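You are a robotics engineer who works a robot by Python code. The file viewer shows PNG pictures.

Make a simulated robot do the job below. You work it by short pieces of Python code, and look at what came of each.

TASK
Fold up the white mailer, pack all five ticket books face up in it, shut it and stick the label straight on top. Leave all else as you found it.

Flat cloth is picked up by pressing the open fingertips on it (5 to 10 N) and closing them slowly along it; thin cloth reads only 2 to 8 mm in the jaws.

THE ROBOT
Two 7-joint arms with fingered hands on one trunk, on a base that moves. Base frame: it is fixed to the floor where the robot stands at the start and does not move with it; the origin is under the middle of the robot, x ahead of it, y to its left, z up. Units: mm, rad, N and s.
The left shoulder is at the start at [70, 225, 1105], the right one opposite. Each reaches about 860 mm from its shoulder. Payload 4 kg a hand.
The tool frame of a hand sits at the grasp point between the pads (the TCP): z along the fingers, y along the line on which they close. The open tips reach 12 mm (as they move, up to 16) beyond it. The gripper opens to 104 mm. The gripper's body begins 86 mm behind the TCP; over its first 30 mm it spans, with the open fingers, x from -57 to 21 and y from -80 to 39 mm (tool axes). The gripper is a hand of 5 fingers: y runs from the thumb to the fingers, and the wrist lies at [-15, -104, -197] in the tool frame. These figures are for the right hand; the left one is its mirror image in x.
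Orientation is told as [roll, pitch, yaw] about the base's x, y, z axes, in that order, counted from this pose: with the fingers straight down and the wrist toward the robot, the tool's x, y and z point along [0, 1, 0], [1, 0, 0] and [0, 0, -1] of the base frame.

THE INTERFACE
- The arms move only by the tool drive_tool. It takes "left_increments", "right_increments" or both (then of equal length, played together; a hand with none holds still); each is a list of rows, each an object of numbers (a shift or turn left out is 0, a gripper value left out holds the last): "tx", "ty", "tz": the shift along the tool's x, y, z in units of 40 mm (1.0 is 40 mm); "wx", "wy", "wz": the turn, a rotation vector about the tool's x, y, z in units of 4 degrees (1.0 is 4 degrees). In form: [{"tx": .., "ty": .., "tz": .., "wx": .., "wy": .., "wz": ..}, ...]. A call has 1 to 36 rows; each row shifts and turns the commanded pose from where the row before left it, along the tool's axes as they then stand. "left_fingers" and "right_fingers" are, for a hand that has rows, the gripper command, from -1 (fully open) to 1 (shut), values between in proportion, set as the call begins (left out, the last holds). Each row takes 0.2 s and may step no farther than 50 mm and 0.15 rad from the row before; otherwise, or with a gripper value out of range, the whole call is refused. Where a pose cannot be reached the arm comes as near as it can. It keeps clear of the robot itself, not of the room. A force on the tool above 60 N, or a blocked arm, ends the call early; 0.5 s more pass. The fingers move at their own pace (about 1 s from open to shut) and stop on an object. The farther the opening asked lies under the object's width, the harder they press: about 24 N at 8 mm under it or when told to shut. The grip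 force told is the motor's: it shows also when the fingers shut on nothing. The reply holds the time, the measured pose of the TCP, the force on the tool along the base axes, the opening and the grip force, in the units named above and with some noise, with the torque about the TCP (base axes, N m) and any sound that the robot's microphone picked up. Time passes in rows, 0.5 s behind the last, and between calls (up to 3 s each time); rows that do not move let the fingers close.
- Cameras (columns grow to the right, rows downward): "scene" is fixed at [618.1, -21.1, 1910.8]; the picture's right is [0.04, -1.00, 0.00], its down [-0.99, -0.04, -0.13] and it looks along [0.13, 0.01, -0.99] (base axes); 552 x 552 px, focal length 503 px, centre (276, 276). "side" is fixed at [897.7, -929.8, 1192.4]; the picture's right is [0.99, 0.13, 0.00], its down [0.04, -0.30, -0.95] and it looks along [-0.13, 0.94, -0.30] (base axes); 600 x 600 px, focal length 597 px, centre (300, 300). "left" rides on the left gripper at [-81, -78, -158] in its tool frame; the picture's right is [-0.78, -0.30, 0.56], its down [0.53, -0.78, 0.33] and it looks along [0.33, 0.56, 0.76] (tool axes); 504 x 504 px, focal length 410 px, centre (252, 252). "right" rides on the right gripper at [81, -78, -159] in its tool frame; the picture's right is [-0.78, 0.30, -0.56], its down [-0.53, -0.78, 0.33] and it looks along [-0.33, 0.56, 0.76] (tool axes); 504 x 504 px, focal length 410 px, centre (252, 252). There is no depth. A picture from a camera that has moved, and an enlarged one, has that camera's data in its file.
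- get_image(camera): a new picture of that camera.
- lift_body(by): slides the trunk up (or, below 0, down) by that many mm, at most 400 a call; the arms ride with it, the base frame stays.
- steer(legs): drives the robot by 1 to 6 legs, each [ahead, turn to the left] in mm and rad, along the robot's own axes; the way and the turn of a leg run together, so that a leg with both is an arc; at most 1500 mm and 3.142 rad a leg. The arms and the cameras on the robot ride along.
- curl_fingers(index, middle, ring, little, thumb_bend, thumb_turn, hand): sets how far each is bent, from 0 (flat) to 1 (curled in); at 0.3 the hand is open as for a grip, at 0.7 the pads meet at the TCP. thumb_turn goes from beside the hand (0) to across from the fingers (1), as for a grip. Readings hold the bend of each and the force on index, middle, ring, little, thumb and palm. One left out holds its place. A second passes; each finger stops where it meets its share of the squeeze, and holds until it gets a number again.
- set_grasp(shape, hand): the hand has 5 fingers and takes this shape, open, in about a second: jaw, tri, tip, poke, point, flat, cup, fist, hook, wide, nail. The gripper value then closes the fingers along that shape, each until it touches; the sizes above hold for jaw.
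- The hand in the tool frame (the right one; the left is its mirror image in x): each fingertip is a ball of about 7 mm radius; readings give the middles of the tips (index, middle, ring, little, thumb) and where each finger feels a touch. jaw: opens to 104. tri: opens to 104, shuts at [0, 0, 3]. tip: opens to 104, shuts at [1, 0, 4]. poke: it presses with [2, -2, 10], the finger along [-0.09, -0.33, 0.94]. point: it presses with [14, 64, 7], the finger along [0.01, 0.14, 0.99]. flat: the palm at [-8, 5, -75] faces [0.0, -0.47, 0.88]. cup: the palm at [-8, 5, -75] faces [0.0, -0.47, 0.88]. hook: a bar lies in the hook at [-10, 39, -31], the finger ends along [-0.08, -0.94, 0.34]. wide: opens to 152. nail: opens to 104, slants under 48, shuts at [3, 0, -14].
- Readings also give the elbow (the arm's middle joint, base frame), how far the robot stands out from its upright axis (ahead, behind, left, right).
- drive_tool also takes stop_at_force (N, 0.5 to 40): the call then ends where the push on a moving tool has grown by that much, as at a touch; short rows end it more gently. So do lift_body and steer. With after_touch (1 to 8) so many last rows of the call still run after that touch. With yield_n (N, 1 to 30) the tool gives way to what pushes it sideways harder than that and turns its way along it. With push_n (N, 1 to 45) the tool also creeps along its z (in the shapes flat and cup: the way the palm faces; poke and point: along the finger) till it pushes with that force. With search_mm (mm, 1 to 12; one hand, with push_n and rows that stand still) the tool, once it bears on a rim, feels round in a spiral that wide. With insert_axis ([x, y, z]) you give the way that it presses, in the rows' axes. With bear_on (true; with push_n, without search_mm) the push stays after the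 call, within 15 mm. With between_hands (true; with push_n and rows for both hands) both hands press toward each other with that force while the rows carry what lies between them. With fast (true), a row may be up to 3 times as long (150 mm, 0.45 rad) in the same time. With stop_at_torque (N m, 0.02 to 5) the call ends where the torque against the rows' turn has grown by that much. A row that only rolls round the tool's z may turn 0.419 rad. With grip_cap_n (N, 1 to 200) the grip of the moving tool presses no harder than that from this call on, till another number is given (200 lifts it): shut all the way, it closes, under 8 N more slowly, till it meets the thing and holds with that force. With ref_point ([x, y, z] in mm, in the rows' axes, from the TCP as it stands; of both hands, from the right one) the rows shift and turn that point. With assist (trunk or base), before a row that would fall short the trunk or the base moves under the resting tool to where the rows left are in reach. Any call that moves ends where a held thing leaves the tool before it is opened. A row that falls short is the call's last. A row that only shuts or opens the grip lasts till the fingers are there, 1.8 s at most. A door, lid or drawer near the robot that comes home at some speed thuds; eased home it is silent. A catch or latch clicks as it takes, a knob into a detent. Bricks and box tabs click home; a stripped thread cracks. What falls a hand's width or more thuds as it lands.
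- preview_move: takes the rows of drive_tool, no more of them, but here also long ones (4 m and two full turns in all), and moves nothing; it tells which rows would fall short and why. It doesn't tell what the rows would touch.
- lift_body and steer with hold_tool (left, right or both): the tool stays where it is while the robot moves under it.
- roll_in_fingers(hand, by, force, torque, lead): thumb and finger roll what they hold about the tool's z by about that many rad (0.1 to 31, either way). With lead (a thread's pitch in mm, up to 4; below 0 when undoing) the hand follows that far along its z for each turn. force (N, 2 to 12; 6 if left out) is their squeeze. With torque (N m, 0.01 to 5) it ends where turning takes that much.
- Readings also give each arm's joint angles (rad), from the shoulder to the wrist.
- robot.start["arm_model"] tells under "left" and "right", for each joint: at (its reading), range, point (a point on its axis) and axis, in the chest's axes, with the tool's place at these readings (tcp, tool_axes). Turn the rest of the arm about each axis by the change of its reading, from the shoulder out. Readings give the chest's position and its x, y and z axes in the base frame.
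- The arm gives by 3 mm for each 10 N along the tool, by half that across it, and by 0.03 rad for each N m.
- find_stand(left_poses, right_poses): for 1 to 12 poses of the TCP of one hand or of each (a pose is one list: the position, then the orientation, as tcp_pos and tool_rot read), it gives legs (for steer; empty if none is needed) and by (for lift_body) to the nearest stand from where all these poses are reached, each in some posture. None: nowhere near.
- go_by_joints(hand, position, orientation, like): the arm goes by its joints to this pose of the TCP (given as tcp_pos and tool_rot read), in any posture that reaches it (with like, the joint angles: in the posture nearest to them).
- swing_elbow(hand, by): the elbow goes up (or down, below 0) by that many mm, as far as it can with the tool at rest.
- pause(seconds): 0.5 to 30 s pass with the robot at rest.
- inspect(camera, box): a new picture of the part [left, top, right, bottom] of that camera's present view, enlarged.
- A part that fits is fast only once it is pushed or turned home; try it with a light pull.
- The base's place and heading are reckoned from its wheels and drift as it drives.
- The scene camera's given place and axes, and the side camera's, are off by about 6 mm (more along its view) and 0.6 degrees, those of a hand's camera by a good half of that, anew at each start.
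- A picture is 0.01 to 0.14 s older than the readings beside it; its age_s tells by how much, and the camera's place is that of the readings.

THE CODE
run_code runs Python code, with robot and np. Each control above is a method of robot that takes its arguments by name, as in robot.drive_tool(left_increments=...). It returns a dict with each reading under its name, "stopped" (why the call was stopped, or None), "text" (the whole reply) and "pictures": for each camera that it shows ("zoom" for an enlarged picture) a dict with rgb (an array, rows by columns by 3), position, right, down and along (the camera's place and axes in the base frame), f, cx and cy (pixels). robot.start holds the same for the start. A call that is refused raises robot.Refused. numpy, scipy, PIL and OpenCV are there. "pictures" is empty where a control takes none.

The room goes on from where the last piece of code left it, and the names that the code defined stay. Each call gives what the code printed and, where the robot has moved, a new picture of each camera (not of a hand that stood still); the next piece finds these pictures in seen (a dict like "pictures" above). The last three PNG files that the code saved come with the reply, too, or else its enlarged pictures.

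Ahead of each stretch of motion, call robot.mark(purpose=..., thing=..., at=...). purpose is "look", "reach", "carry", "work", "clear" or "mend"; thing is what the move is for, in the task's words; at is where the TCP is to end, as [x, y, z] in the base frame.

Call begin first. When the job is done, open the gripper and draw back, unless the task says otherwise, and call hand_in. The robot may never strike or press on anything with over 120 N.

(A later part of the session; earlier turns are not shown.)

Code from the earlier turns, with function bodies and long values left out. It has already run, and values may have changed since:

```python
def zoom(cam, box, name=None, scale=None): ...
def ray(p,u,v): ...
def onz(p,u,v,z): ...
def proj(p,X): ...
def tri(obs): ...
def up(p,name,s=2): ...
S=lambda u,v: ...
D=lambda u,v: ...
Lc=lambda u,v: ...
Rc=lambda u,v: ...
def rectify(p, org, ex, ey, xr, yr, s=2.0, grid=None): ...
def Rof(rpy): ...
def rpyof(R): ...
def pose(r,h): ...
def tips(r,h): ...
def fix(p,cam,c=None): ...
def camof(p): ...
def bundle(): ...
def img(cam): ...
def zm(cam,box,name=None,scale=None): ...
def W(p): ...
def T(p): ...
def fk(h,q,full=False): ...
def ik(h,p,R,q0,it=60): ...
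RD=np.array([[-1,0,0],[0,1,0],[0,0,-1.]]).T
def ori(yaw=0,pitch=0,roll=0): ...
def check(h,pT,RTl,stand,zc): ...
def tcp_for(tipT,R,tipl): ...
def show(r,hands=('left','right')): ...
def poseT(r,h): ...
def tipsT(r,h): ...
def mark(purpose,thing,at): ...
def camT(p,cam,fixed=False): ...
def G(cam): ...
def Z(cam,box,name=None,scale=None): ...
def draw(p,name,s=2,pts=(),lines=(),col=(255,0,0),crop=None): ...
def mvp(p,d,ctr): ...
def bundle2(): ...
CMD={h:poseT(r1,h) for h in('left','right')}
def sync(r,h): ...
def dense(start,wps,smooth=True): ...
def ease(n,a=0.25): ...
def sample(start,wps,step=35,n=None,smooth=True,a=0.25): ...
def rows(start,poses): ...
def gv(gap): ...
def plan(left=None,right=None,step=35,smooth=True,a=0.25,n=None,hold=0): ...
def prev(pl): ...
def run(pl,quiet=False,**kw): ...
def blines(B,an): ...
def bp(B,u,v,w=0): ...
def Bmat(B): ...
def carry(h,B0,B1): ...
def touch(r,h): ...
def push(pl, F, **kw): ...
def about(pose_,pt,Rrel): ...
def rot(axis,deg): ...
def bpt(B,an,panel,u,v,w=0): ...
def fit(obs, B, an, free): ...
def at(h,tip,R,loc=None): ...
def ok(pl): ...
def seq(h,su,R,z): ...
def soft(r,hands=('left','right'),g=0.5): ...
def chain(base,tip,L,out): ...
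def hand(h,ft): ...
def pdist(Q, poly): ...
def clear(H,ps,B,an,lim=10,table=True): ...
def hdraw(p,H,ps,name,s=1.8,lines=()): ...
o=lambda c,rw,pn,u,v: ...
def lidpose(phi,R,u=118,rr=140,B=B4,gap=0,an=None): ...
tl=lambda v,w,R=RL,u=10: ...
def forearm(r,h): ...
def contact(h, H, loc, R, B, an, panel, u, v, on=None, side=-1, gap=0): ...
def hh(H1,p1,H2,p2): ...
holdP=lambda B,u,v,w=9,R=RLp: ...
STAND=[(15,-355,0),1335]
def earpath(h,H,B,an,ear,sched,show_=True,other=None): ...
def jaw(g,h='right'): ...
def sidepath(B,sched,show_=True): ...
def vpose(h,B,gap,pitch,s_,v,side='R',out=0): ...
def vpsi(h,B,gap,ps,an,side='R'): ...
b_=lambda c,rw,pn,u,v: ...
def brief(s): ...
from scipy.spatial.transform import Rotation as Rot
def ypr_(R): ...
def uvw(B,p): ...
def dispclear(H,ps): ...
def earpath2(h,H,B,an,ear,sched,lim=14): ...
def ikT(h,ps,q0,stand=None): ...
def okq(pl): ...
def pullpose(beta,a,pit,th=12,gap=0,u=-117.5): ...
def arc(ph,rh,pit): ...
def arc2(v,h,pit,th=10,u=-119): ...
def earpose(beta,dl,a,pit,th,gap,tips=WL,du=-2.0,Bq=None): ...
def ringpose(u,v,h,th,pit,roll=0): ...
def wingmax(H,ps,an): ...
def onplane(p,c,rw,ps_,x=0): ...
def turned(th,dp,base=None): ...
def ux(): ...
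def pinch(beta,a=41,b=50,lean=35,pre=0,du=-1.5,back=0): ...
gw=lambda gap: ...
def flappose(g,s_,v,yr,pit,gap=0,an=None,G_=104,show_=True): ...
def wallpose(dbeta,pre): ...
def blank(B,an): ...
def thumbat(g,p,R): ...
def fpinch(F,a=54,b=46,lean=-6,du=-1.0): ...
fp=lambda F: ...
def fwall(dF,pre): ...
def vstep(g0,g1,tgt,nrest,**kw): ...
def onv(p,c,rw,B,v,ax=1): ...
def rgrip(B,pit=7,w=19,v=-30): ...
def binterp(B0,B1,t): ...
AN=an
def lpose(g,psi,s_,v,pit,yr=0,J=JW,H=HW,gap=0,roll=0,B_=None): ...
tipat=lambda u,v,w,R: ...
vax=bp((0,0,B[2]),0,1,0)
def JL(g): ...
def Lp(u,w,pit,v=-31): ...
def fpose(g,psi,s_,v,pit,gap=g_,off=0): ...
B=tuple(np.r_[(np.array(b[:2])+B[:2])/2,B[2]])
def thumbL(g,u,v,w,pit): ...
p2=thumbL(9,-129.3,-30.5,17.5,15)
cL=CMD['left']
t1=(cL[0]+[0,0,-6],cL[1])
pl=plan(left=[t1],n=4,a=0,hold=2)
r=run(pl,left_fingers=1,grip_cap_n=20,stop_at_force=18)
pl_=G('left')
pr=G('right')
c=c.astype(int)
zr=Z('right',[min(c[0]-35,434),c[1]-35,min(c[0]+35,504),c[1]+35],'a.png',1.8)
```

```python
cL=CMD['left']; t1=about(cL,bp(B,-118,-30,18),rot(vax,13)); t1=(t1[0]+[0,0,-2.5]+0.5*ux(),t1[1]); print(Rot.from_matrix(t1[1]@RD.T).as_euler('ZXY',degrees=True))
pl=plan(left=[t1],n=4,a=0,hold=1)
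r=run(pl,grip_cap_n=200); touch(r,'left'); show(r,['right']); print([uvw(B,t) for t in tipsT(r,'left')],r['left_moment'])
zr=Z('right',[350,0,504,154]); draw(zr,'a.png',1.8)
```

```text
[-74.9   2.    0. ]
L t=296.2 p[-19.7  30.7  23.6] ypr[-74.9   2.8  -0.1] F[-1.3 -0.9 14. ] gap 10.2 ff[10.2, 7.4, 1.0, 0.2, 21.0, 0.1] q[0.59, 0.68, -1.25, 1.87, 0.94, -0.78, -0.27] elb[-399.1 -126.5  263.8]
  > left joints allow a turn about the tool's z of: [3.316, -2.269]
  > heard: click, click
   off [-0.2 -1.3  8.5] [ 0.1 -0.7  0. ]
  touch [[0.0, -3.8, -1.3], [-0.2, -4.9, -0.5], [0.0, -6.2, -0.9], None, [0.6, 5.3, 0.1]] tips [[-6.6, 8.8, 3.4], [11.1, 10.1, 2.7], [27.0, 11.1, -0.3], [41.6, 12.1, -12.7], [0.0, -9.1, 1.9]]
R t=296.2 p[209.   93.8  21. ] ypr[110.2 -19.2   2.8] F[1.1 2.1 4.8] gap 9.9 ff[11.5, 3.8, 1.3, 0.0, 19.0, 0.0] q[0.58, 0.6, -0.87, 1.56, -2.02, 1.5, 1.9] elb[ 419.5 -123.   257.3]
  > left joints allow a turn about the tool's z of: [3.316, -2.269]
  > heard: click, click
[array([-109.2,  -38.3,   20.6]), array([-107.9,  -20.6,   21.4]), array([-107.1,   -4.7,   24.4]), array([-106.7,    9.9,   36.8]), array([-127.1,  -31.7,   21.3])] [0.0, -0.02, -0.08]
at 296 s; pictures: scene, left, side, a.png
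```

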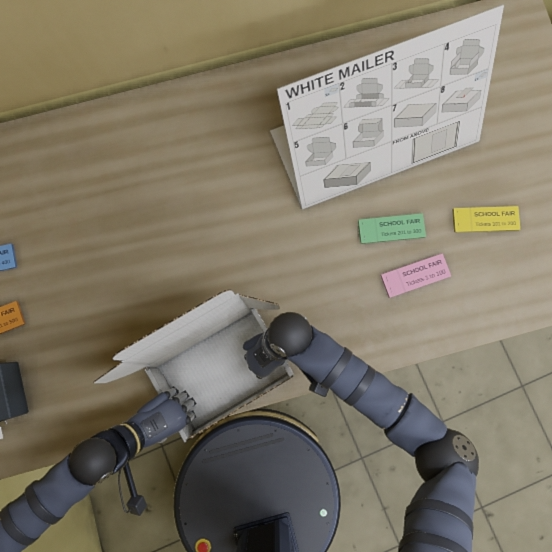

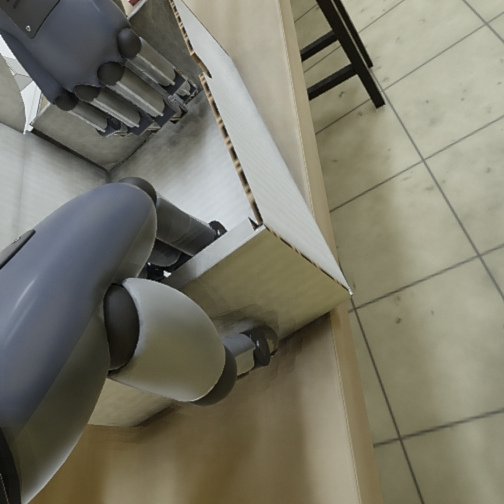

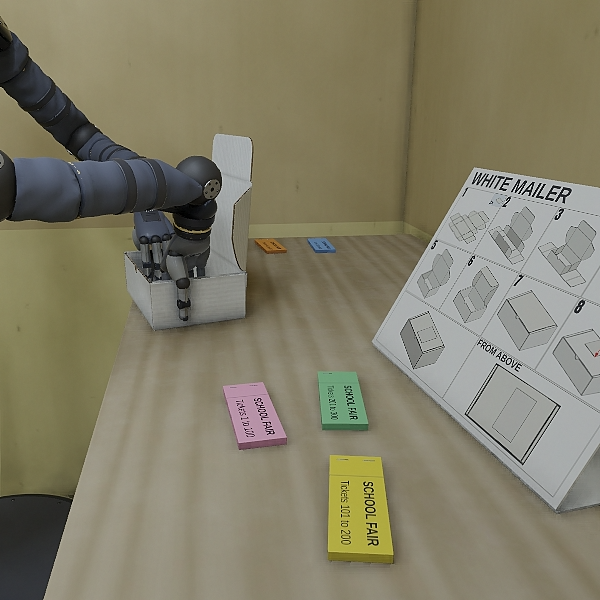

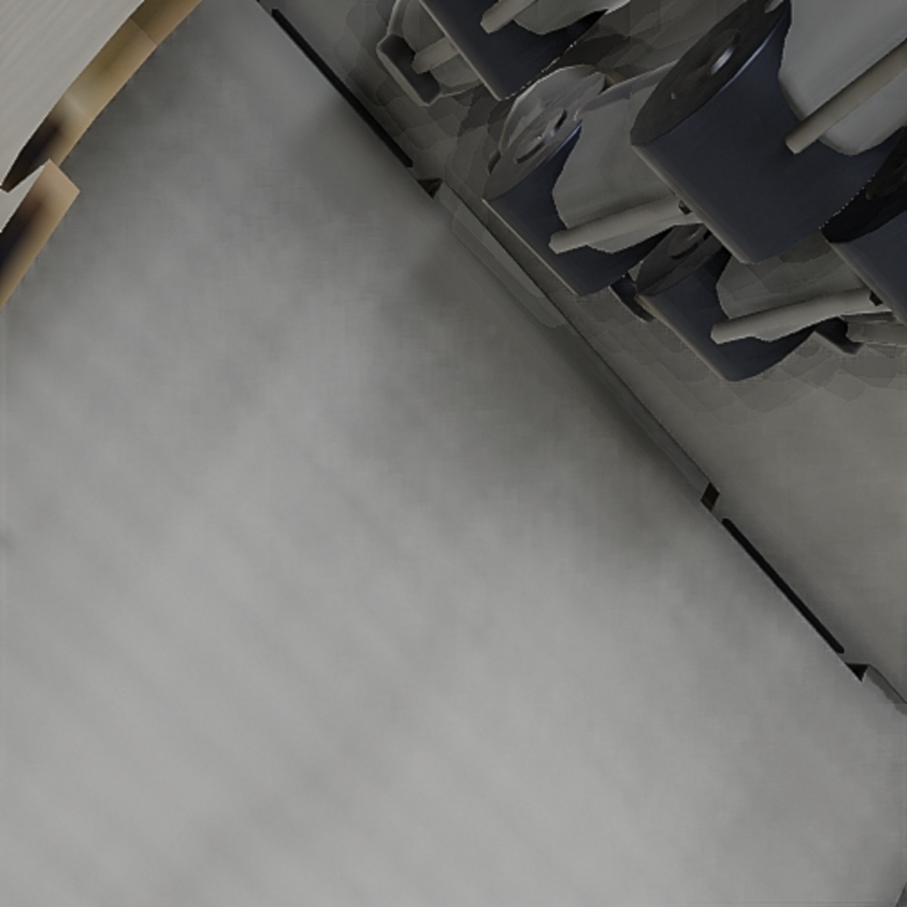

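```python
AN.update(oL=90,iL=180)
BN=(30,185,0.)
def carry(ps,B0,B1):
    Rz=Rot.from_euler('z',B1[2]-B0[2],degrees=True).as_matrix(); return (Rz@(ps[0]-[B0[0],B0[1],0])+[B1[0],B1[1],0],Rz@ps[1])
cL=CMD['left']; cR=CMD['right']
l0=(cL[0]+[0,0,5.5],cL[1]); r0=about(cR,bp(B,119,-30,17),rot(vax,1.0)); r0=(r0[0]+[0,0,1],r0[1])
e=ease(8)
pl={'left':[l0]+[carry(l0,B,binterp(B,BN,t)) for t in e],'right':[r0]+[carry(r0,B,binterp(B,BN,t)) for t in e]}
mark('carry','mailer (fully onto the table)',pl['right'][-1][0])
if ok(pl):
    r=run(pl); print(r['left_moment'],r['right_moment']); B=BN
    ps_=G('scene'); c=proj(ps_,bp(B,0,0,30))[0].astype(int); z3=Z('scene',[c[0]-110,c[1]-110,c[0]+110,c[1]+110]); draw(z3,'b.png',1.8,lines=blines(B,AN))
```

```text
9 rows ok
L t=298.6 p[-88.1 149.2  23.1] ypr[-90.    2.4  -0.5] F[-1.4 -3.8  6.8] gap 10.3 ff[10.3, 7.7, 0.8, 0.1, 19.5, 0.0] q[0.8, 0.6, -1.18, 1.34, 1.63, -0.98, -1.14] elb[-376.1  -72.2  295.1]
R t=298.6 p[150.4 155.5  21. ] ypr[ 95.2 -18.7   2.6] F[2.2 1.3 3.6] gap 9.2 ff[9.9, 3.5, 1.4, 0.1, 17.8, 0.0] q[0.69, 0.39, -0.86, 1.31, -2.1, 1.44, 2.1] elb[355.9 -80.5 254.5]
  > left joints allow a turn about the tool's z of: [2.094, -3.142]
  > right joints allow a turn about the tool's z of: [0.873, -1.396]
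   off [-0.6 -5.3  2.5] [-0.5 -0.4  0. ]
   off [0.8 0.7 1.6] [0.3 0.2 0.1]
[-0.02, 0.02, -0.05] [0.65, 0.37, 0.01]
at 299 s; pictures: scene, right, left, side, b.png
```

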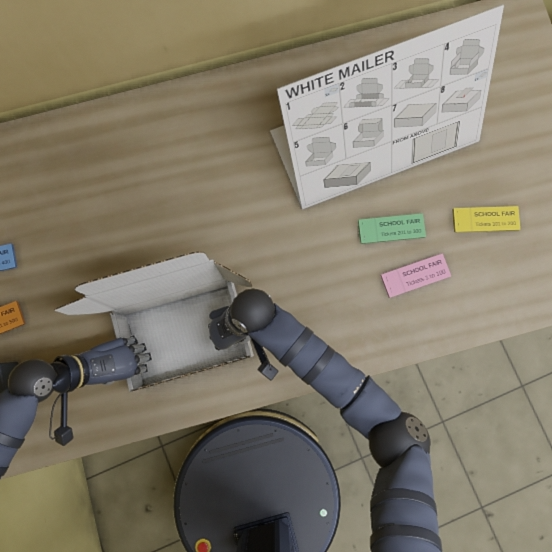

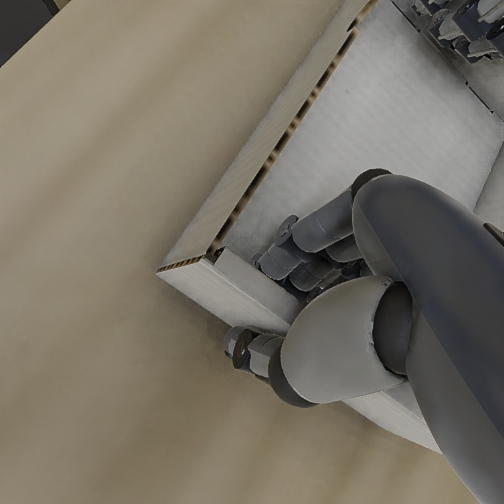

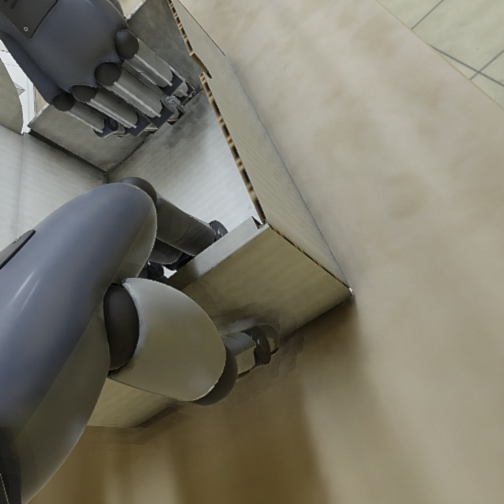

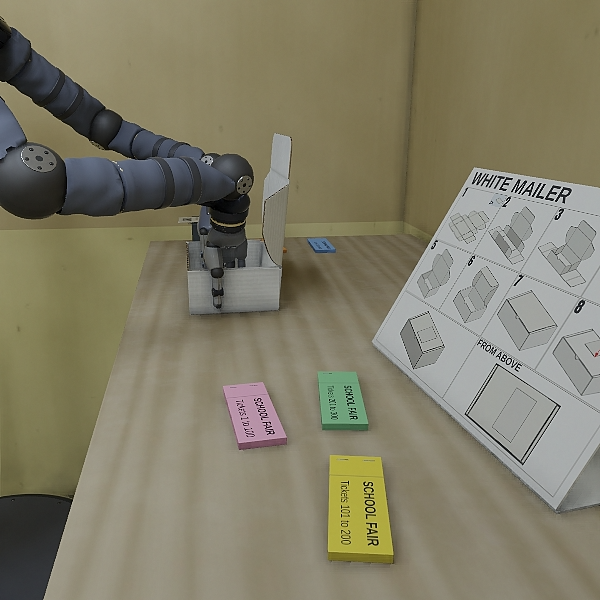

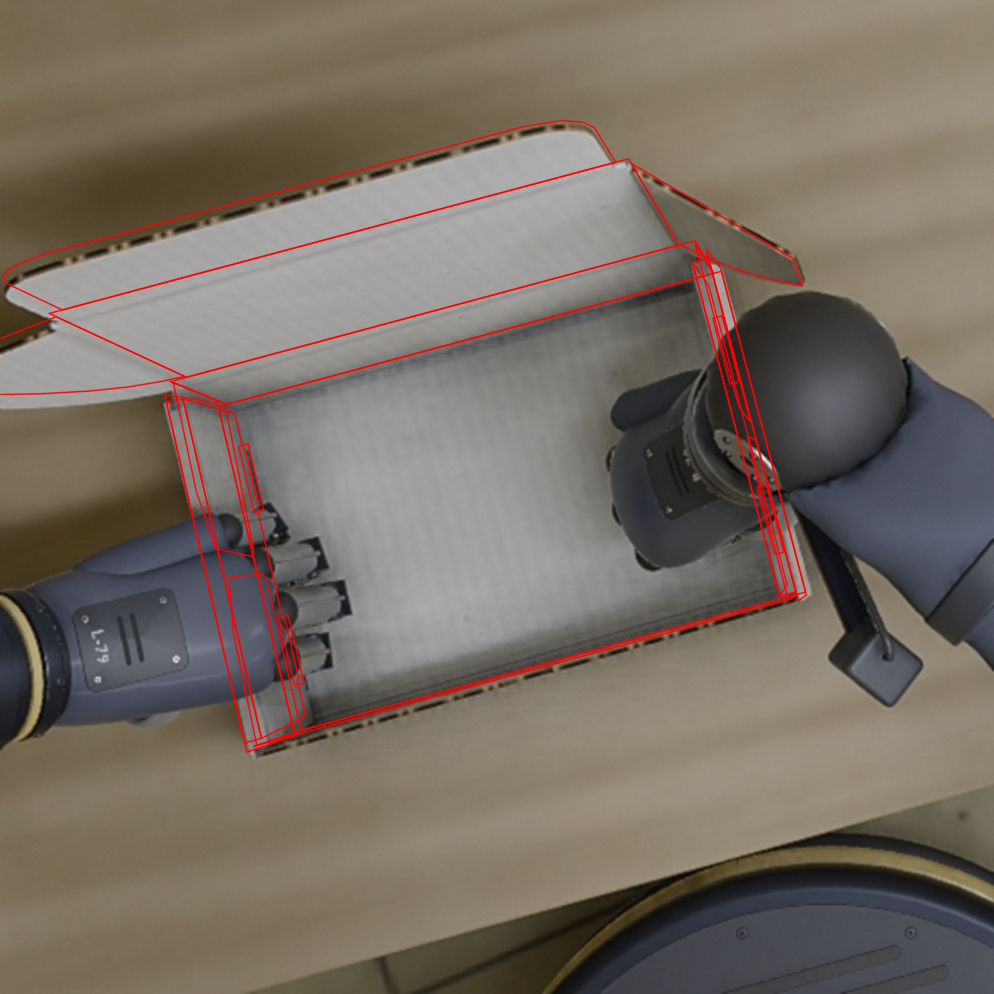

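```python
print([uvw(B,t).round(1) for t in tipsT(r,'left')],[uvw(B,t).round(1) for t in tipsT(r,'right')])
B=(30.6,182.6,0.6)
sync(r,'left'); sync(r,'right'); g_=30
def rp(h,su,u,w,pit=0,v=-12): return at(h,bp(B,su*u,v,w),ori(B[2]+su*90,pit),jaw(g_,h)[1])
cL=CMD['left']; cR=CMD['right']
pl=plan(left=[(cL[0]+[0,0,10],cL[1]),rp('left',-1,96,70,2,-19),rp('left',-1,100,97,0,-16),rp('left',-1,113,101,0,-14),rp('left',-1,116.5,92)],
        right=[(cR[0]+[0,0,8],ori(94,-14)),rp('right',1,96,70,-3,-19),rp('right',1,100,97,0,-16),rp('right',1,113,101,0,-14),rp('right',1,116.5,92)],step=20,a=0.2)
for h in pl: pl[h]=[CMD[h]]+pl[h]
for a_,b_ in zip(pl['left'],pl['right']): print([c for c in clear(hand('left',jaw(g_,'left')),a_,B,AN,8) if c[1][0]!='e'][:2],[c for c in clear(hand('right',jaw(g_)),b_,B,AN,8) if c[1][0]!='e'][:3])
ok(pl)
```

```text
[array([-108.1,  -43.5,   20.3]), array([-107.5,  -24.9,   22.1]), array([-107.1,   -8.8,   23.6]), array([-106.6,    5.9,   35.9]), array([-127.3,  -36.7,   20. ])] [array([109.8, -36.1,  14.8]), array([108.1, -19. ,  13.7]), array([108.7,  -3.4,  16.6]), array([103.5,  13.2,  28.8]), array([129.5, -28.8,  21.4])]
[(7.7, 'iL', 'L1', [-195, 14, -14]), (7.7, 'rL', 'L1', [-219, 14, -10])] [(0.3, 'bot', 'M3', [100, -19, 8]), (3.3, 'table', 'M3'), (6.6, 'iR', 'I3', [273, -36, -15])]
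[] [(3.6, 'bot', 'M3', [99, -19, 12]), (6.6, 'table', 'M3'), (7.0, 'iR', 'I3', [270, -36, -15])]
[] [(7.7, 'iR', 'M3', [261, -19, -16])]
[] []
[] []
[] []
[] []
[] []
[(6.2, 'iL', 'I3', [-191, -29, 1]), (6.2, 'rL', 'I3', [-204, -29, -14])] [(6.2, 'iR', 'I3', [191, -29, 1]), (6.2, 'rR', 'I3', [204, -29, -14]), (7.1, 'oR', 'M3', [212, -12, 5])]
9 rows ok
at 299 s; pictures: scene, side
```

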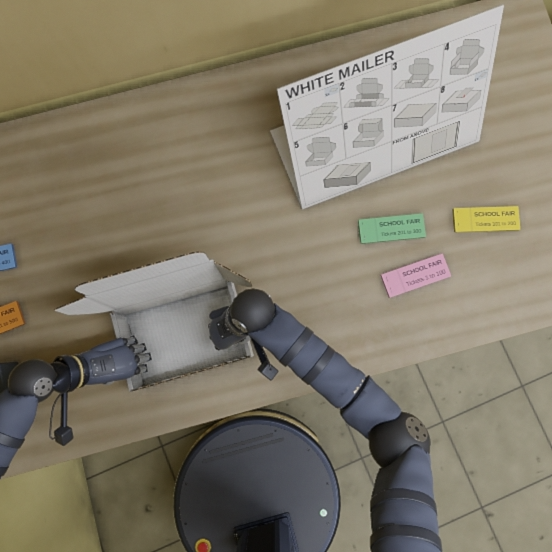

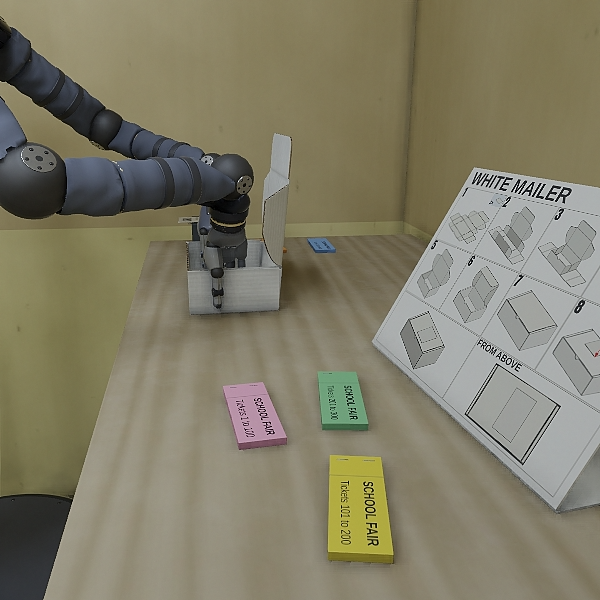

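```python
pl['right'][0]=(cR[0]+[0,0,1.5],cR[1])
mark('work','tops of both side walls (tabs home)',pl['right'][-1][0]+[0,0,-6])
r=run(pl,left_fingers=gv(g_),right_fingers=gv(g_),grip_cap_n=200); tl=[uvw(B,t).round(1) for t in tipsT(r,'left')]; tr=[uvw(B,t).round(1) for t in tipsT(r,'right')]; print(tl,tr)
dl=-116.0-(tl[0][0]+tl[1][0])/2; dr=117.3-(tr[0][0]+tr[1][0])/2; print(dl,dr)
if not r.get('stopped') and max(abs(dl),abs(dr))<4:
    pl=plan(left=[(CMD['left'][0]+[dl,0,-5],CMD['left'][1]),(CMD['left'][0]+[dl,0,-15],CMD['left'][1])],right=[(CMD['right'][0]+[dr,0,-5],CMD['right'][1]),(CMD['right'][0]+[dr,0,-15],CMD['right'][1])],n=4,a=0,hold=1)
    r=run(pl,stop_at_force=28); touch(r,'left'); touch(r,'right'); print([uvw(B,t).round(1) for t in tipsT(r,'left')],[uvw(B,t).round(1) for t in tipsT(r,'right')])
pl_=G('left'); c=proj(pl_,bp(B,112,0,3))[0].astype(int); print(c)
zl=Z('left',[c[0]-60,c[1]-60,c[0]+60,c[1]+60],'b.png',1.8)
pr=G('right'); c=proj(pr,bp(B,-112,0,3))[0].astype(int); print(c)
zr=Z('right',[c[0]-60,c[1]-60,c[0]+60,c[1]+60],'a.png',1.8)
```

```text
L t=301.9 p[-107.1  161.4   93.2] ypr[-89.6  -0.1   0.5] F[0.1 0.7 0.3] gap 29.2 ff[0.0, 0.1, 0.0, 0.1, 0.1, 0.1] q[0.9, 0.68, -1.16, 1.5, 1.59, -1.08, -0.99] elb[-398.5  -64.7  326.6]
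R t=301.9 p[166.5 161.3  94.1] ypr[90.6 -1.4 -0.1] F[-0.9 -0.5  0.4] gap 29.4 ff[0.0, 0.0, 0.0, 0.0, 0.0, 0.0] q[0.63, 0.54, -0.65, 1.48, -1.83, 1.42, 2.05] elb[ 401.8 -103.3  260.5]
  > left joints allow a turn about the tool's z of: [2.269, -2.443]
  > right joints allow a turn about the tool's z of: [1.047, -5.585]
   off [ 0.2  3.2 -2.8] [ 0.5  0.1 -0.2]
   off [-2.5  0.1 -1.9] [ 0.1 -1.4  0. ]
[array([-115.5,  -24.9,   88.9]), array([-117.3,   -9. ,   89.6]), array([-116.1,    6.9,   93. ]), array([-113. ,   22.6,  105.2]), array([-160.3,  -19.7,   89.7])] [array([114.2, -27.7,  91.3]), array([113.5, -11.7,  89.7]), array([112.2,   4.7,  93.9]), array([111.1,  20.7, 107.1]), array([158.7, -23.2,  91.7])]
0.4000000000000057 3.450000000000003
L t=303.4 p[-104.7  161.9   90.6] ypr[-89.4   0.8   0.9] F[ 0.9 -0.6 18.1] gap 29.8 ff[10.6, 7.3, 0.0, 0.0, 0.0, 0.0] q[0.89, 0.67, -1.15, 1.47, 1.6, -1.07, -1.02] elb[-398.1  -67.8  320.2]
R t=303.4 p[167.9 163.3  90.4] ypr[90.5 -0.2 -0.6] F[-1.4  2.  18.3] gap 27.5 ff[12.4, 6.2, 0.0, 0.0, 0.1, 0.0] q[0.62, 0.54, -0.64, 1.45, -1.81, 1.4, 2.02] elb[ 401.  -106.3  260.6]
  > left joints allow a turn about the tool's z of: [2.269, -2.618]
  > right joints allow a turn about the tool's z of: [1.047, -5.585]
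   off [2.2 3.7 9.6] [ 0.9 -0.8 -0. ]
   off [-4.5  2.2  9.4] [ 0.6 -0.2 -0.1]
  touch [[-0.6, -0.6, 6.2], [-3.9, -2.0, 8.0], None, None, None] tips [[-6.1, 21.3, 4.2], [11.1, 19.8, 3.4], [26.7, 21.7, 0.4], [42.5, 24.7, -11.7], [-0.1, -22.4, 3.5]]
  touch [[-0.6, -0.3, 6.9], [3.7, -2.5, 7.7], None, None, None] tips [[5.8, 21.1, 4.0], [-10.5, 20.6, 3.2], [-27.5, 23.5, -0.3], [-43.5, 24.2, -13.5], [0.5, -23.0, 3.0]]
[array([-114.2,  -25.3,   86.6]), array([-115.7,   -8.1,   87.7]), array([-113.8,    7.4,   90.9]), array([-110.9,   23. ,  103.3]), array([-157.9,  -19.3,   86.8])] [array([116. , -26.4,  86.3]), array([116.5, -10.1,  87.2]), array([113.6,   6.8,  90.9]), array([112.9,  22.7, 104.3]), array([160.1, -21.2,  87.5])]
[214 137]
[293 129]
at 303 s; pictures: scene, right, left, side, b.png, a.png
```

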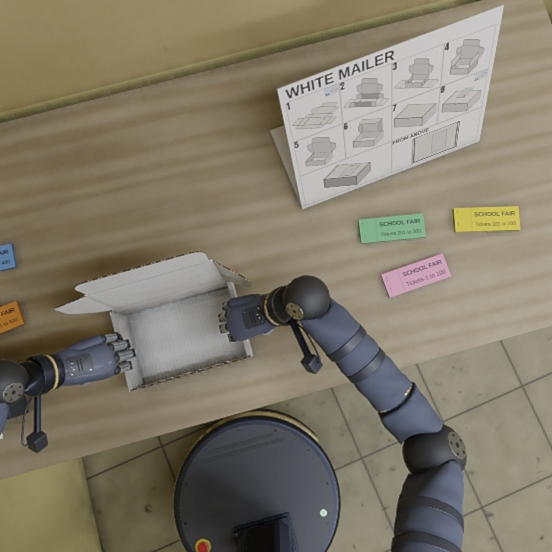

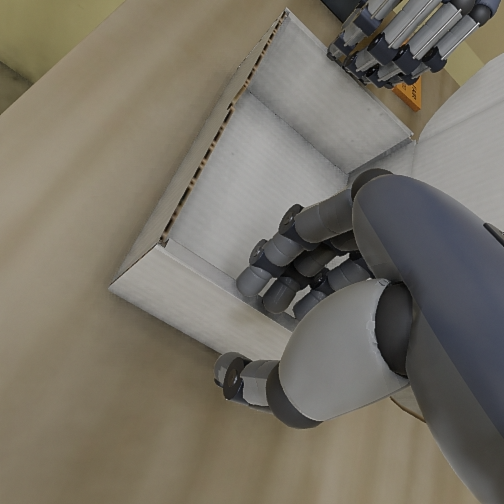

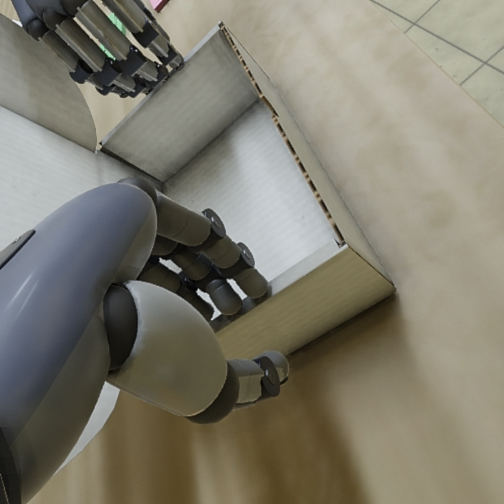

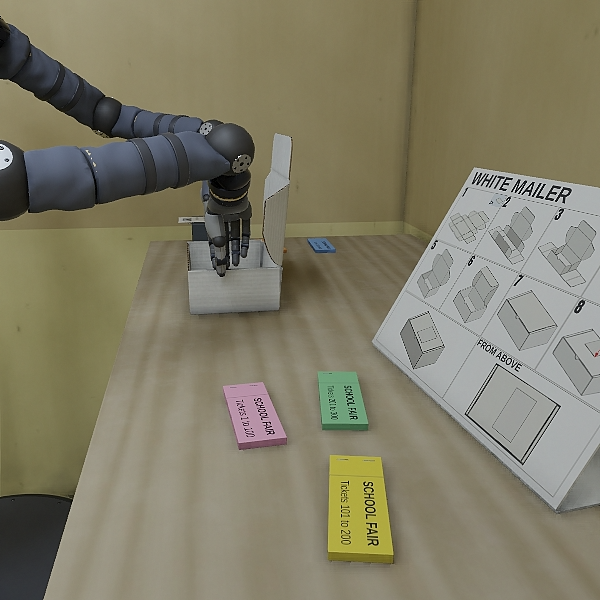

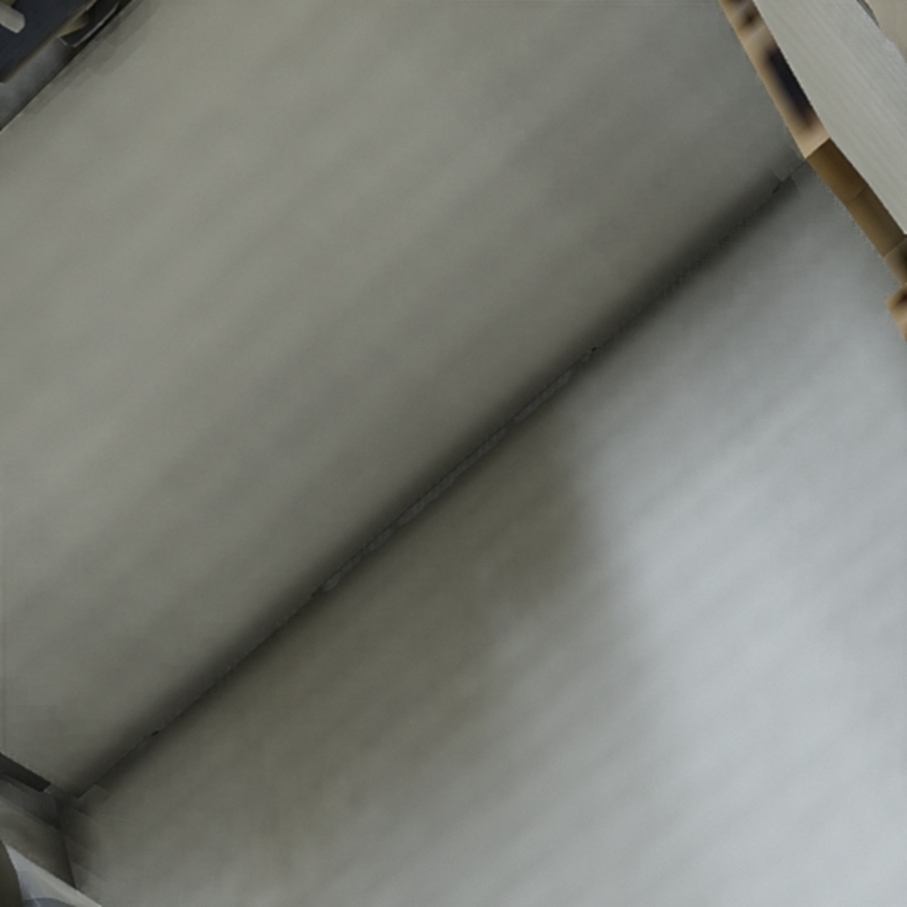

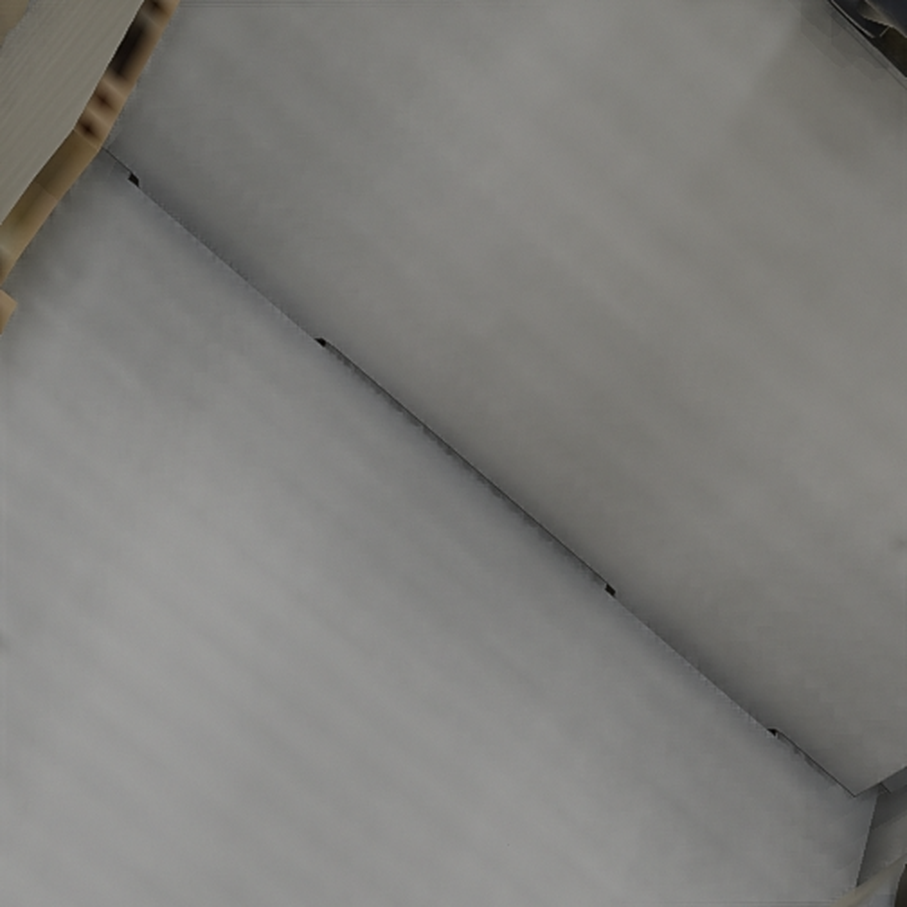

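```python
zb=Z('scene',[350,160,530,340],'a.png',1.8)
zs=Z('side',[200,360,410,570],'b.png',1.6)
zl=Z('scene',[0,225,120,345],'c.png',1.5)
```

```text
at 303 s; pictures: a.png, b.png, c.png
```

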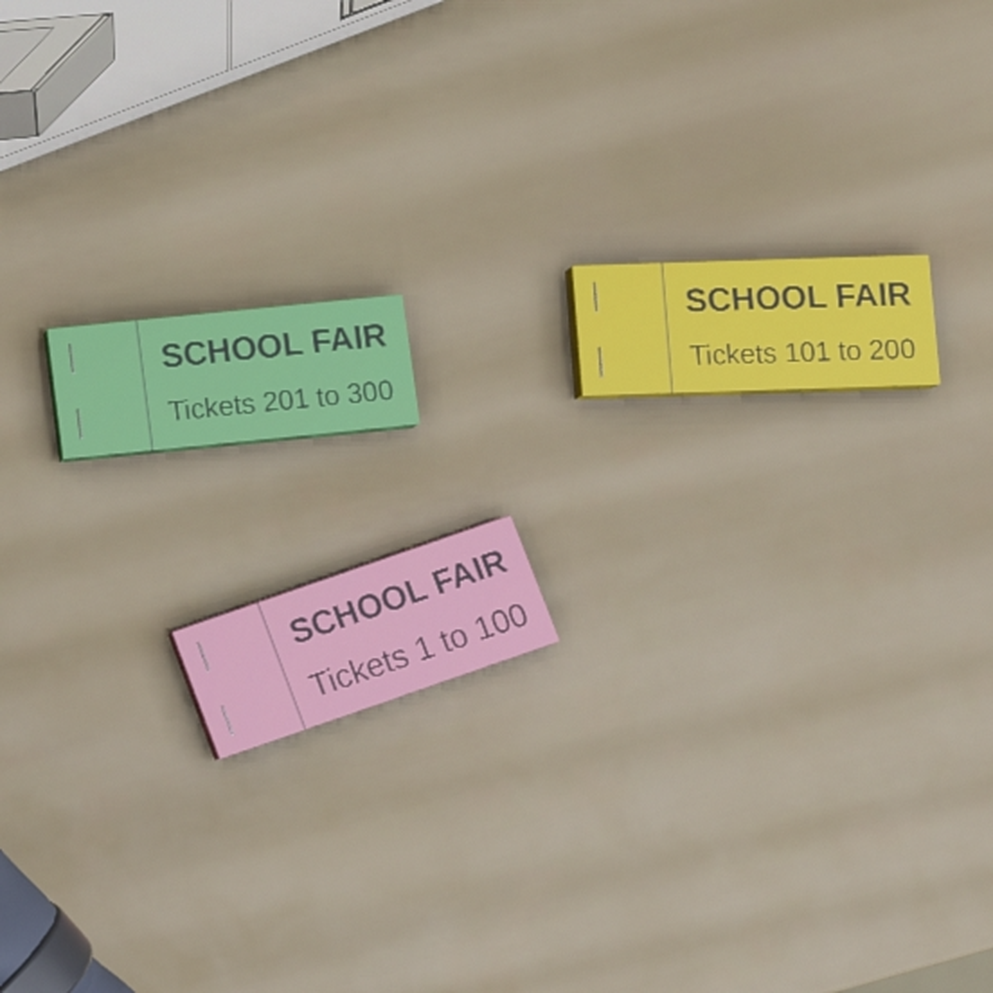

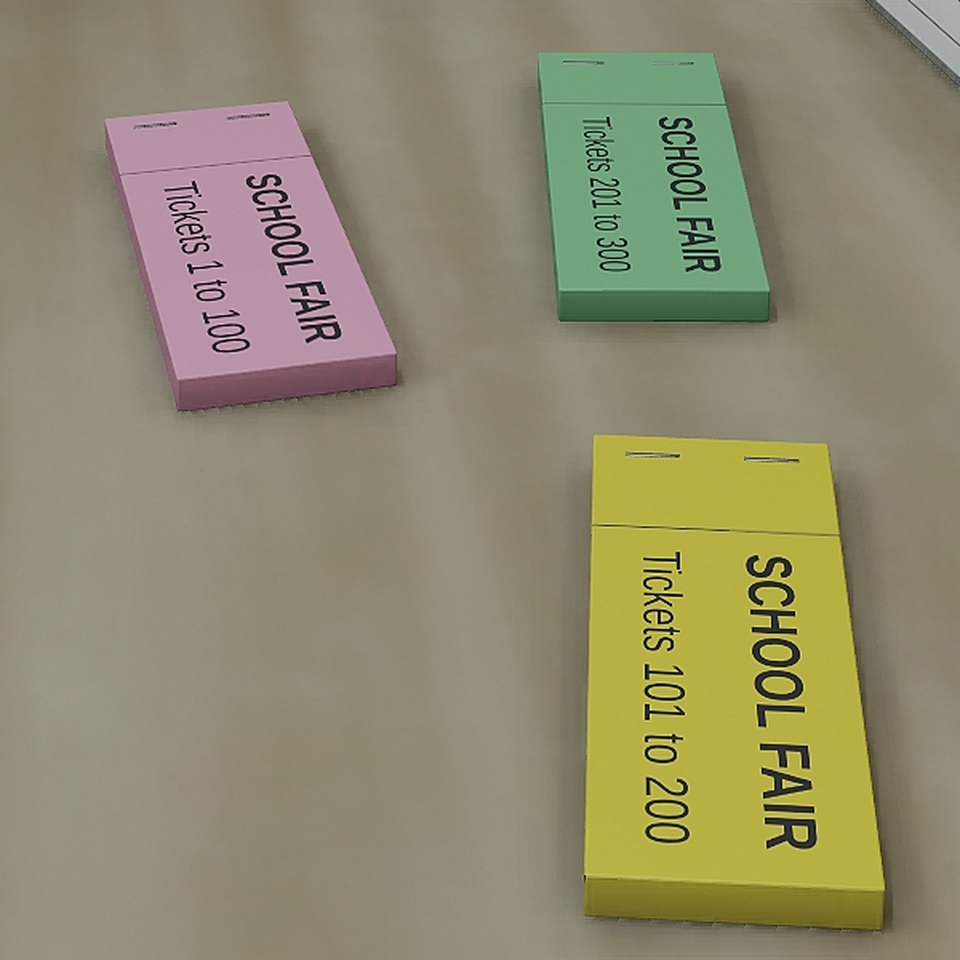

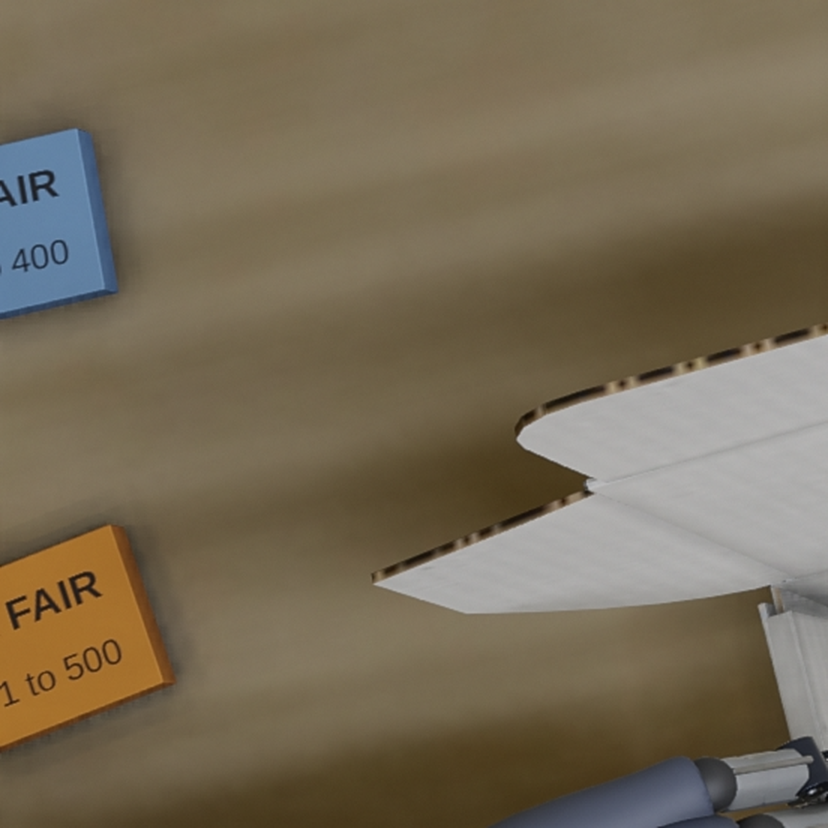

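```python
sc={'pink':[(219,758),(559,640),(512,516),(172,631)],'green':[(63,459),(418,424),(403,295),(48,329)],'yellow':[(581,396),(940,385),(929,255),(572,267)]}
sd={'pink':[(105,118),(179,380),(397,354),(288,101)],'green':[(538,53),(559,292),(770,292),(714,53)],'yellow':[(594,435),(585,877),(884,891),(829,444)]}
BK={}
for k in sc:
    P=np.array([tri([(zb,a[0]/1.8,a[1]/1.8),(zs,c[0]/1.6,c[1]/1.6)])[0] for a,c in zip(sc[k],sd[k])]); print(k,P.round(1).tolist())
    P=np.array([onz(zb,a[0]/1.8,a[1]/1.8,8) for a in sc[k]]); d=(P[1]-P[0]+P[2]-P[3])/2; w=(P[3]-P[0]+P[2]-P[1])/2
    BK[k]=(P[:,0].mean(),P[:,1].mean(),np.degrees(np.arctan2(d[1],d[0]))); print('  ',np.round(BK[k],1),np.linalg.norm(d),np.linalg.norm(w))
for (a,b_) in [((179,380),(178,410)),((559,292),(558,321)),((585,877),(585,915)),((884,891),(882,929))]:
    p0=onz(zs,b_[0]/1.6,b_[1]/1.6,0); o,d=ray(zs,a[0]/1.6,a[1]/1.6); t=np.linalg.norm((p0-o)[:2])/np.linalg.norm(d[:2]); print('thick',(o+d*t)[2],p0)
for k,pts in {'blue':[(0,314),(107,291),(78,128),(0,146)],'orange':[(0,749),(166,683),(110,524),(0,566)]}.items():
    P=np.array([onz(zl,a[0]/1.5,a[1]/1.5,8) for a in pts]); d=(P[1]-P[0]+P[2]-P[3]); d/=np.linalg.norm(d); e_=(P[1]+P[2])/2; c=e_-d*69.5
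    BK[k]=(c[0],c[1],np.degrees(np.arctan2(d[1],d[0]))); print(k,np.round(BK[k],1),np.linalg.norm(P[1]-P[2]),np.degrees(np.arctan2(*(P[2]-P[1])[[1,0]]))-90)
pr=G('right'); c=proj(pr,[BK['orange'][0],BK['orange'][1],8])[0].astype(int); print(c)
pd=G('side'); c=proj(pd,[BK['blue'][0],BK['blue'][1],8])[0].astype(int); z=Z('side',[c[0]-50,c[1]-30,c[0]+30,c[1]+50])
def bkl(b,z=8,L=139,Wd=51): return [np.array([bp(b,su*L/2,sv*Wd/2,z) for su,sv in[(-1,-1),(1,-1),(1,1),(-1,1),(-1,-1)]])]
draw(z,'a.png',1.5,lines=bkl(BK['blue'])+bkl(BK['orange']))
```

```text
pink [[462.3, 148.2, 9.5], [601.6, 157.7, 9.2], [598.7, 208.6, 9.5], [459.1, 199.6, 9.4]]
   [530.9 178.5   3.7] 139.9052858784242 51.35408951463622
green [[437.7, 275.3, 9.2], [574.8, 252.5, 8.6], [584.2, 303.1, 9.4], [446.5, 326.2, 9.6]]
   [511.1 289.3  -9.5] 139.29618622967587 51.61636224443254
yellow [[639.0, 246.6, 9.1], [775.0, 214.3, 9.3], [787.2, 264.4, 9.8], [651.3, 296.7, 9.4]]
   [713.8 255.4 -13.3] 140.07007541455386 51.69658461605748
thick 7.849352556149029 [599.3 157.6   0. ]
thick 8.006888001225946 [573.6 252.8   0. ]
thick 8.02904812836789 [773.6 215.2   0. ]
thick 7.9945894343903205 [785.3 265.4   0. ]
blue [-355.5  447.3   -2.3] 52.518827051711405 -1.635462229818728
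orange [-365.9  313.3    6.6] 52.424587388561434 7.417646532882188
[410  66]
at 303 s; pictures: a.png
```

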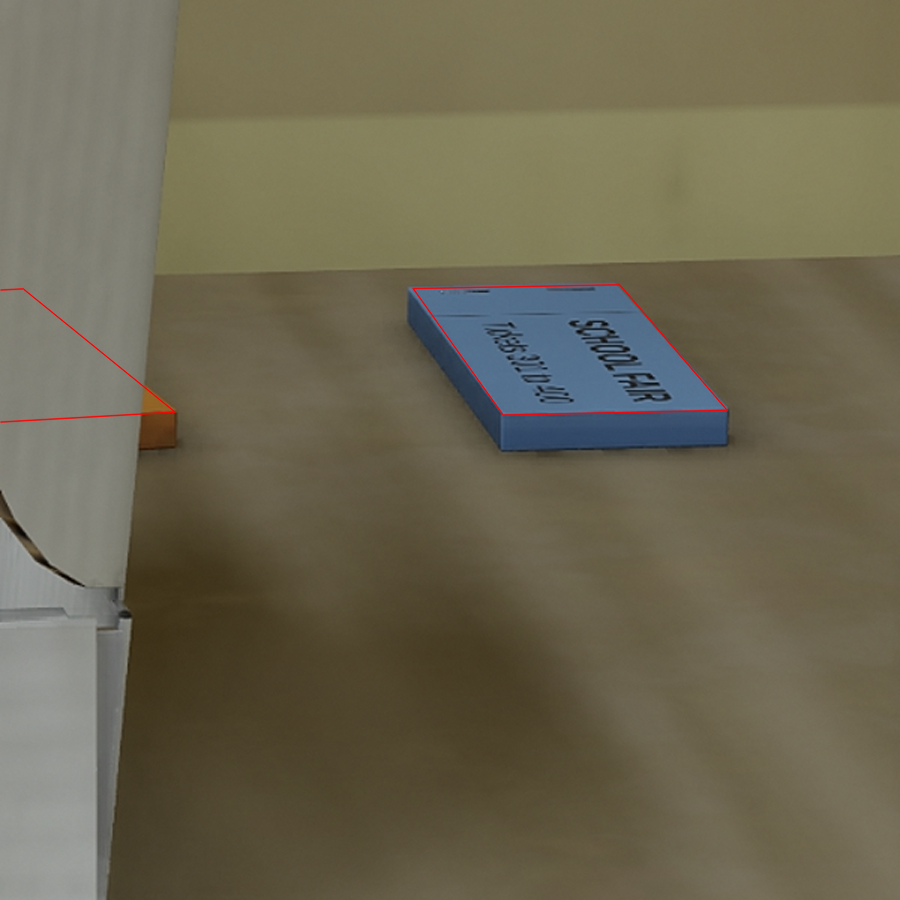

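```python
print(STAND)
def bgrip(h,b,w=11,dx=3): # hand over a book; dx: book centre toward the middle finger
    su=1 if h=='right' else -1
    return (bp(b,-su*dx,0,w),ori(b[2],0))
for zc in (1335,1255,1185,1135,1085):
    print(zc)
    for h,k in(('right','pink'),('right','green'),('right','yellow'),('left','orange'),('left','blue')):
        ps=bgrip(h,BK[k]); print('  ',k,check(h,ps[0],ps[1],STAND[0],zc))
    for h in('left','right'): print('   box',h,check(h,bp(B,0,6,14),ori(0,0),STAND[0],zc)); print('   box hi',h,check(h,bp(B,0,-30,115),ori(0,0),STAND[0],zc))
```

```text
[(15, -355, 0), 1335]
1335
   pink err 0 0.00 margin 1.17 q [0.53, 1.13, -0.97, 1.21, 1.41, -0.44, -0.12] elbow [ 531.7 -197.2  356.7]
   green err 0 0.00 margin 0.75 q [0.8, 0.78, -0.96, 0.79, 1.1, -0.58, 0.13] elbow [ 461.1 -101.2  322.1]
   yellow err 70 0.03 margin 0.36 q [0.79, 0.82, -0.73, 0.4, 1.59, -0.62, -0.63] elbow [ 473.4 -109.2  330.6]
   orange err 0 0.00 margin 0.92 q [0.68, 0.58, -0.64, 0.96, 0.63, -0.77, 0.3] elbow [-380.3  -94.7  275.3]
   blue err 101 0.06 margin 0.00 q [1.06, 0.21, -1.1, 0.04, 1.49, -0.54, -0.48] elbow [-261.7    4.7  334.8]
   box left err 0 0.00 margin 0.58 q [0.66, 0.17, -1.18, 1.42, 0.09, -1.26, 1.16] elbow [-249.1  -77.2  231.1]
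   box hi left err 0 0.00 margin 0.48 q [0.96, 0.29, -1.41, 1.76, 0.35, -1.52, 1.39] elbow [-286.8  -20.7  302.2]
   box right err 0 0.00 margin 0.67 q [0.69, 0.27, -1.22, 1.48, 0.14, -1.24, 1.19] elbow [310.8 -74.8 240.2]
   box hi right err 0 0.00 margin 0.52 q [0.98, 0.39, -1.45, 1.83, 0.39, -1.49, 1.41] elbow [348.1 -23.6 314.3]
1255
   pink err 0 0.00 margin 1.11 q [0.59, 1.28, -0.95, 1.41, 1.36, -0.56, 0.02] elbow [ 551.8 -214.3  321.1]
   green err 0 0.00 margin 1.01 q [0.85, 0.93, -0.96, 1.05, 1.04, -0.75, 0.28] elbow [ 494.4 -118.8  275.2]
   yellow err 37 0.03 margin 0.30 q [0.96, 0.86, -0.69, 0.33, 1.43, -0.79, -0.61] elbow [480.8 -90.6 289.1]
   orange err 0 0.00 margin 1.05 q [0.74, 0.7, -0.68, 1.18, 0.68, -0.95, 0.4] elbow [-413.   -98.4  223. ]
   blue err 50 0.03 margin 0.00 q [1.22, 0.23, -0.93, 0.03, 1.23, -0.66, -0.41] elbow [-269.8   24.4  305.6]
   box left err 0 0.00 margin 0.58 q [0.88, 0.25, -1.31, 1.6, 0.3, -1.43, 1.27] elbow [-272.8  -30.9  203.4]
   box hi left err 0 0.00 margin 0.49 q [1.36, 0.31, -1.64, 1.87, 0.7, -1.51, 1.61] elbow [-292.9   27.8  338.2]
   box right err 0 0.00 margin 0.61 q [0.92, 0.35, -1.36, 1.67, 0.35, -1.39, 1.29] elbow [334.1 -30.8 216.2]
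   box hi right err 0 0.00 margin 0.51 q [1.35, 0.41, -1.62, 1.93, 0.68, -1.5, 1.58] elbow [354.1  17.  335. ]
1185
   pink err 0 0.00 margin 0.99 q [0.68, 1.38, -0.91, 1.52, 1.39, -0.7, 0.06] elbow [ 561.  -226.6  281.6]
   green err 0 0.00 margin 1.12 q [0.94, 1.01, -0.95, 1.18, 1.06, -0.89, 0.32] elbow [ 510.9 -125.2  233.4]
   yellow err 8 0.01 margin 0.22 q [1.14, 0.86, -0.58, 0.26, 1.24, -0.9, -0.62] elbow [483.5 -75.5 257.3]
   orange err 0 0.00 margin 0.94 q [0.87, 0.8, -0.78, 1.31, 0.78, -1.07, 0.46] elbow [-437.3  -93.5  190.6]
   blue err 26 0.01 margin 0.35 q [1.24, 0.38, -0.88, 0.39, 1.03, -0.83, -0.16] elbow [-319.3   13.4  244.6]
   box left err 0 0.00 margin 0.54 q [1.2, 0.3, -1.51, 1.71, 0.57, -1.47, 1.44] elbow [-287.1   14.7  219.2]
   box hi left err 0 0.00 margin 0.52 q [1.63, 0.31, -1.7, 1.91, 0.94, -1.48, 1.66] elbow [-292.    34.7  351.1]
   box right err 0 0.00 margin 0.56 q [1.2, 0.39, -1.51, 1.77, 0.58, -1.45, 1.42] elbow [346.1   6.7 221.8]
   box hi right err 0 0.00 margin 0.53 q [1.61, 0.41, -1.69, 1.97, 0.92, -1.48, 1.63] elbow [353.8  25.  345.5]
1135
   pink err 0 0.00 margin 0.94 q [0.75, 1.43, -0.88, 1.57, 1.42, -0.81, 0.07] elbow [ 564.3 -232.7  247.8]
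   green err 0 0.00 margin 1.02 q [1.03, 1.05, -0.97, 1.24, 1.09, -0.98, 0.32] elbow [ 518.1 -126.   203.6]
   yellow err 0 0.00 margin 0.23 q [1.25, 0.89, -0.67, 0.27, 1.23, -0.97, -0.58] elbow [489.1 -74.6 231.4]
   orange err 0 0.00 margin 0.87 q [1.0, 0.86, -0.88, 1.36, 0.87, -1.13, 0.5] elbow [-450.7  -88.4  172.8]
   blue err 18 0.01 margin 0.32 q [1.32, 0.37, -0.81, 0.35, 0.97, -0.93, -0.19] elbow [-315.4   21.5  220.8]
   box left err 0 0.00 margin 0.54 q [1.4, 0.3, -1.61, 1.76, 0.75, -1.46, 1.52] elbow [-289.8   31.   230.9]
   box hi left err 0 0.00 margin 0.54 q [1.78, 0.31, -1.71, 1.91, 1.09, -1.46, 1.65] elbow [-291.7   28.4  350.4]
   box right err 0 0.00 margin 0.56 q [1.39, 0.4, -1.59, 1.82, 0.74, -1.45, 1.49] elbow [349.3  21.7 228.7]
   box hi right err 0 0.00 margin 0.54 q [1.77, 0.41, -1.7, 1.97, 1.07, -1.46, 1.62] elbow [353.5  19.5 344.5]
1085
   pink err 0 0.00 margin 0.92 q [0.85, 1.45, -0.85, 1.6, 1.45, -0.93, 0.07] elbow [ 565.7 -235.2  208.5]
   green err 0 0.00 margin 0.93 q [1.15, 1.07, -1.0, 1.26, 1.13, -1.08, 0.32] elbow [ 522.3 -124.   174.6]
   yellow err 0 0.00 margin 0.36 q [1.3, 0.95, -0.72, 0.39, 1.22, -1.06, -0.48] elbow [500.8 -85.8 195.7]
   orange err 0 0.00 margin 0.82 q [1.15, 0.91, -0.99, 1.39, 0.96, -1.19, 0.52] elbow [-459.8  -83.3  156.8]
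   blue err 12 0.01 margin 0.30 q [1.4, 0.36, -0.77, 0.33, 0.93, -1.01, -0.19] elbow [-313.8   26.4  197.2]
   box left err 0 0.00 margin 0.56 q [1.58, 0.31, -1.65, 1.78, 0.91, -1.45, 1.54] elbow [-290.2   35.5  235.9]
   box hi left err 0 0.00 margin 0.55 q [1.92, 0.31, -1.7, 1.88, 1.23, -1.46, 1.61] elbow [-291.7   17.   341.4]
   box right err 0 0.00 margin 0.56 q [1.56, 0.4, -1.64, 1.85, 0.9, -1.45, 1.51] elbow [350.   26.5 231.9]
   box hi right err 0 0.00 margin 0.55 q [1.91, 0.41, -1.69, 1.95, 1.22, -1.46, 1.57] elbow [353.1   8.8 335.4]
at 303 s; pictures: none, as the robot has not moved
```

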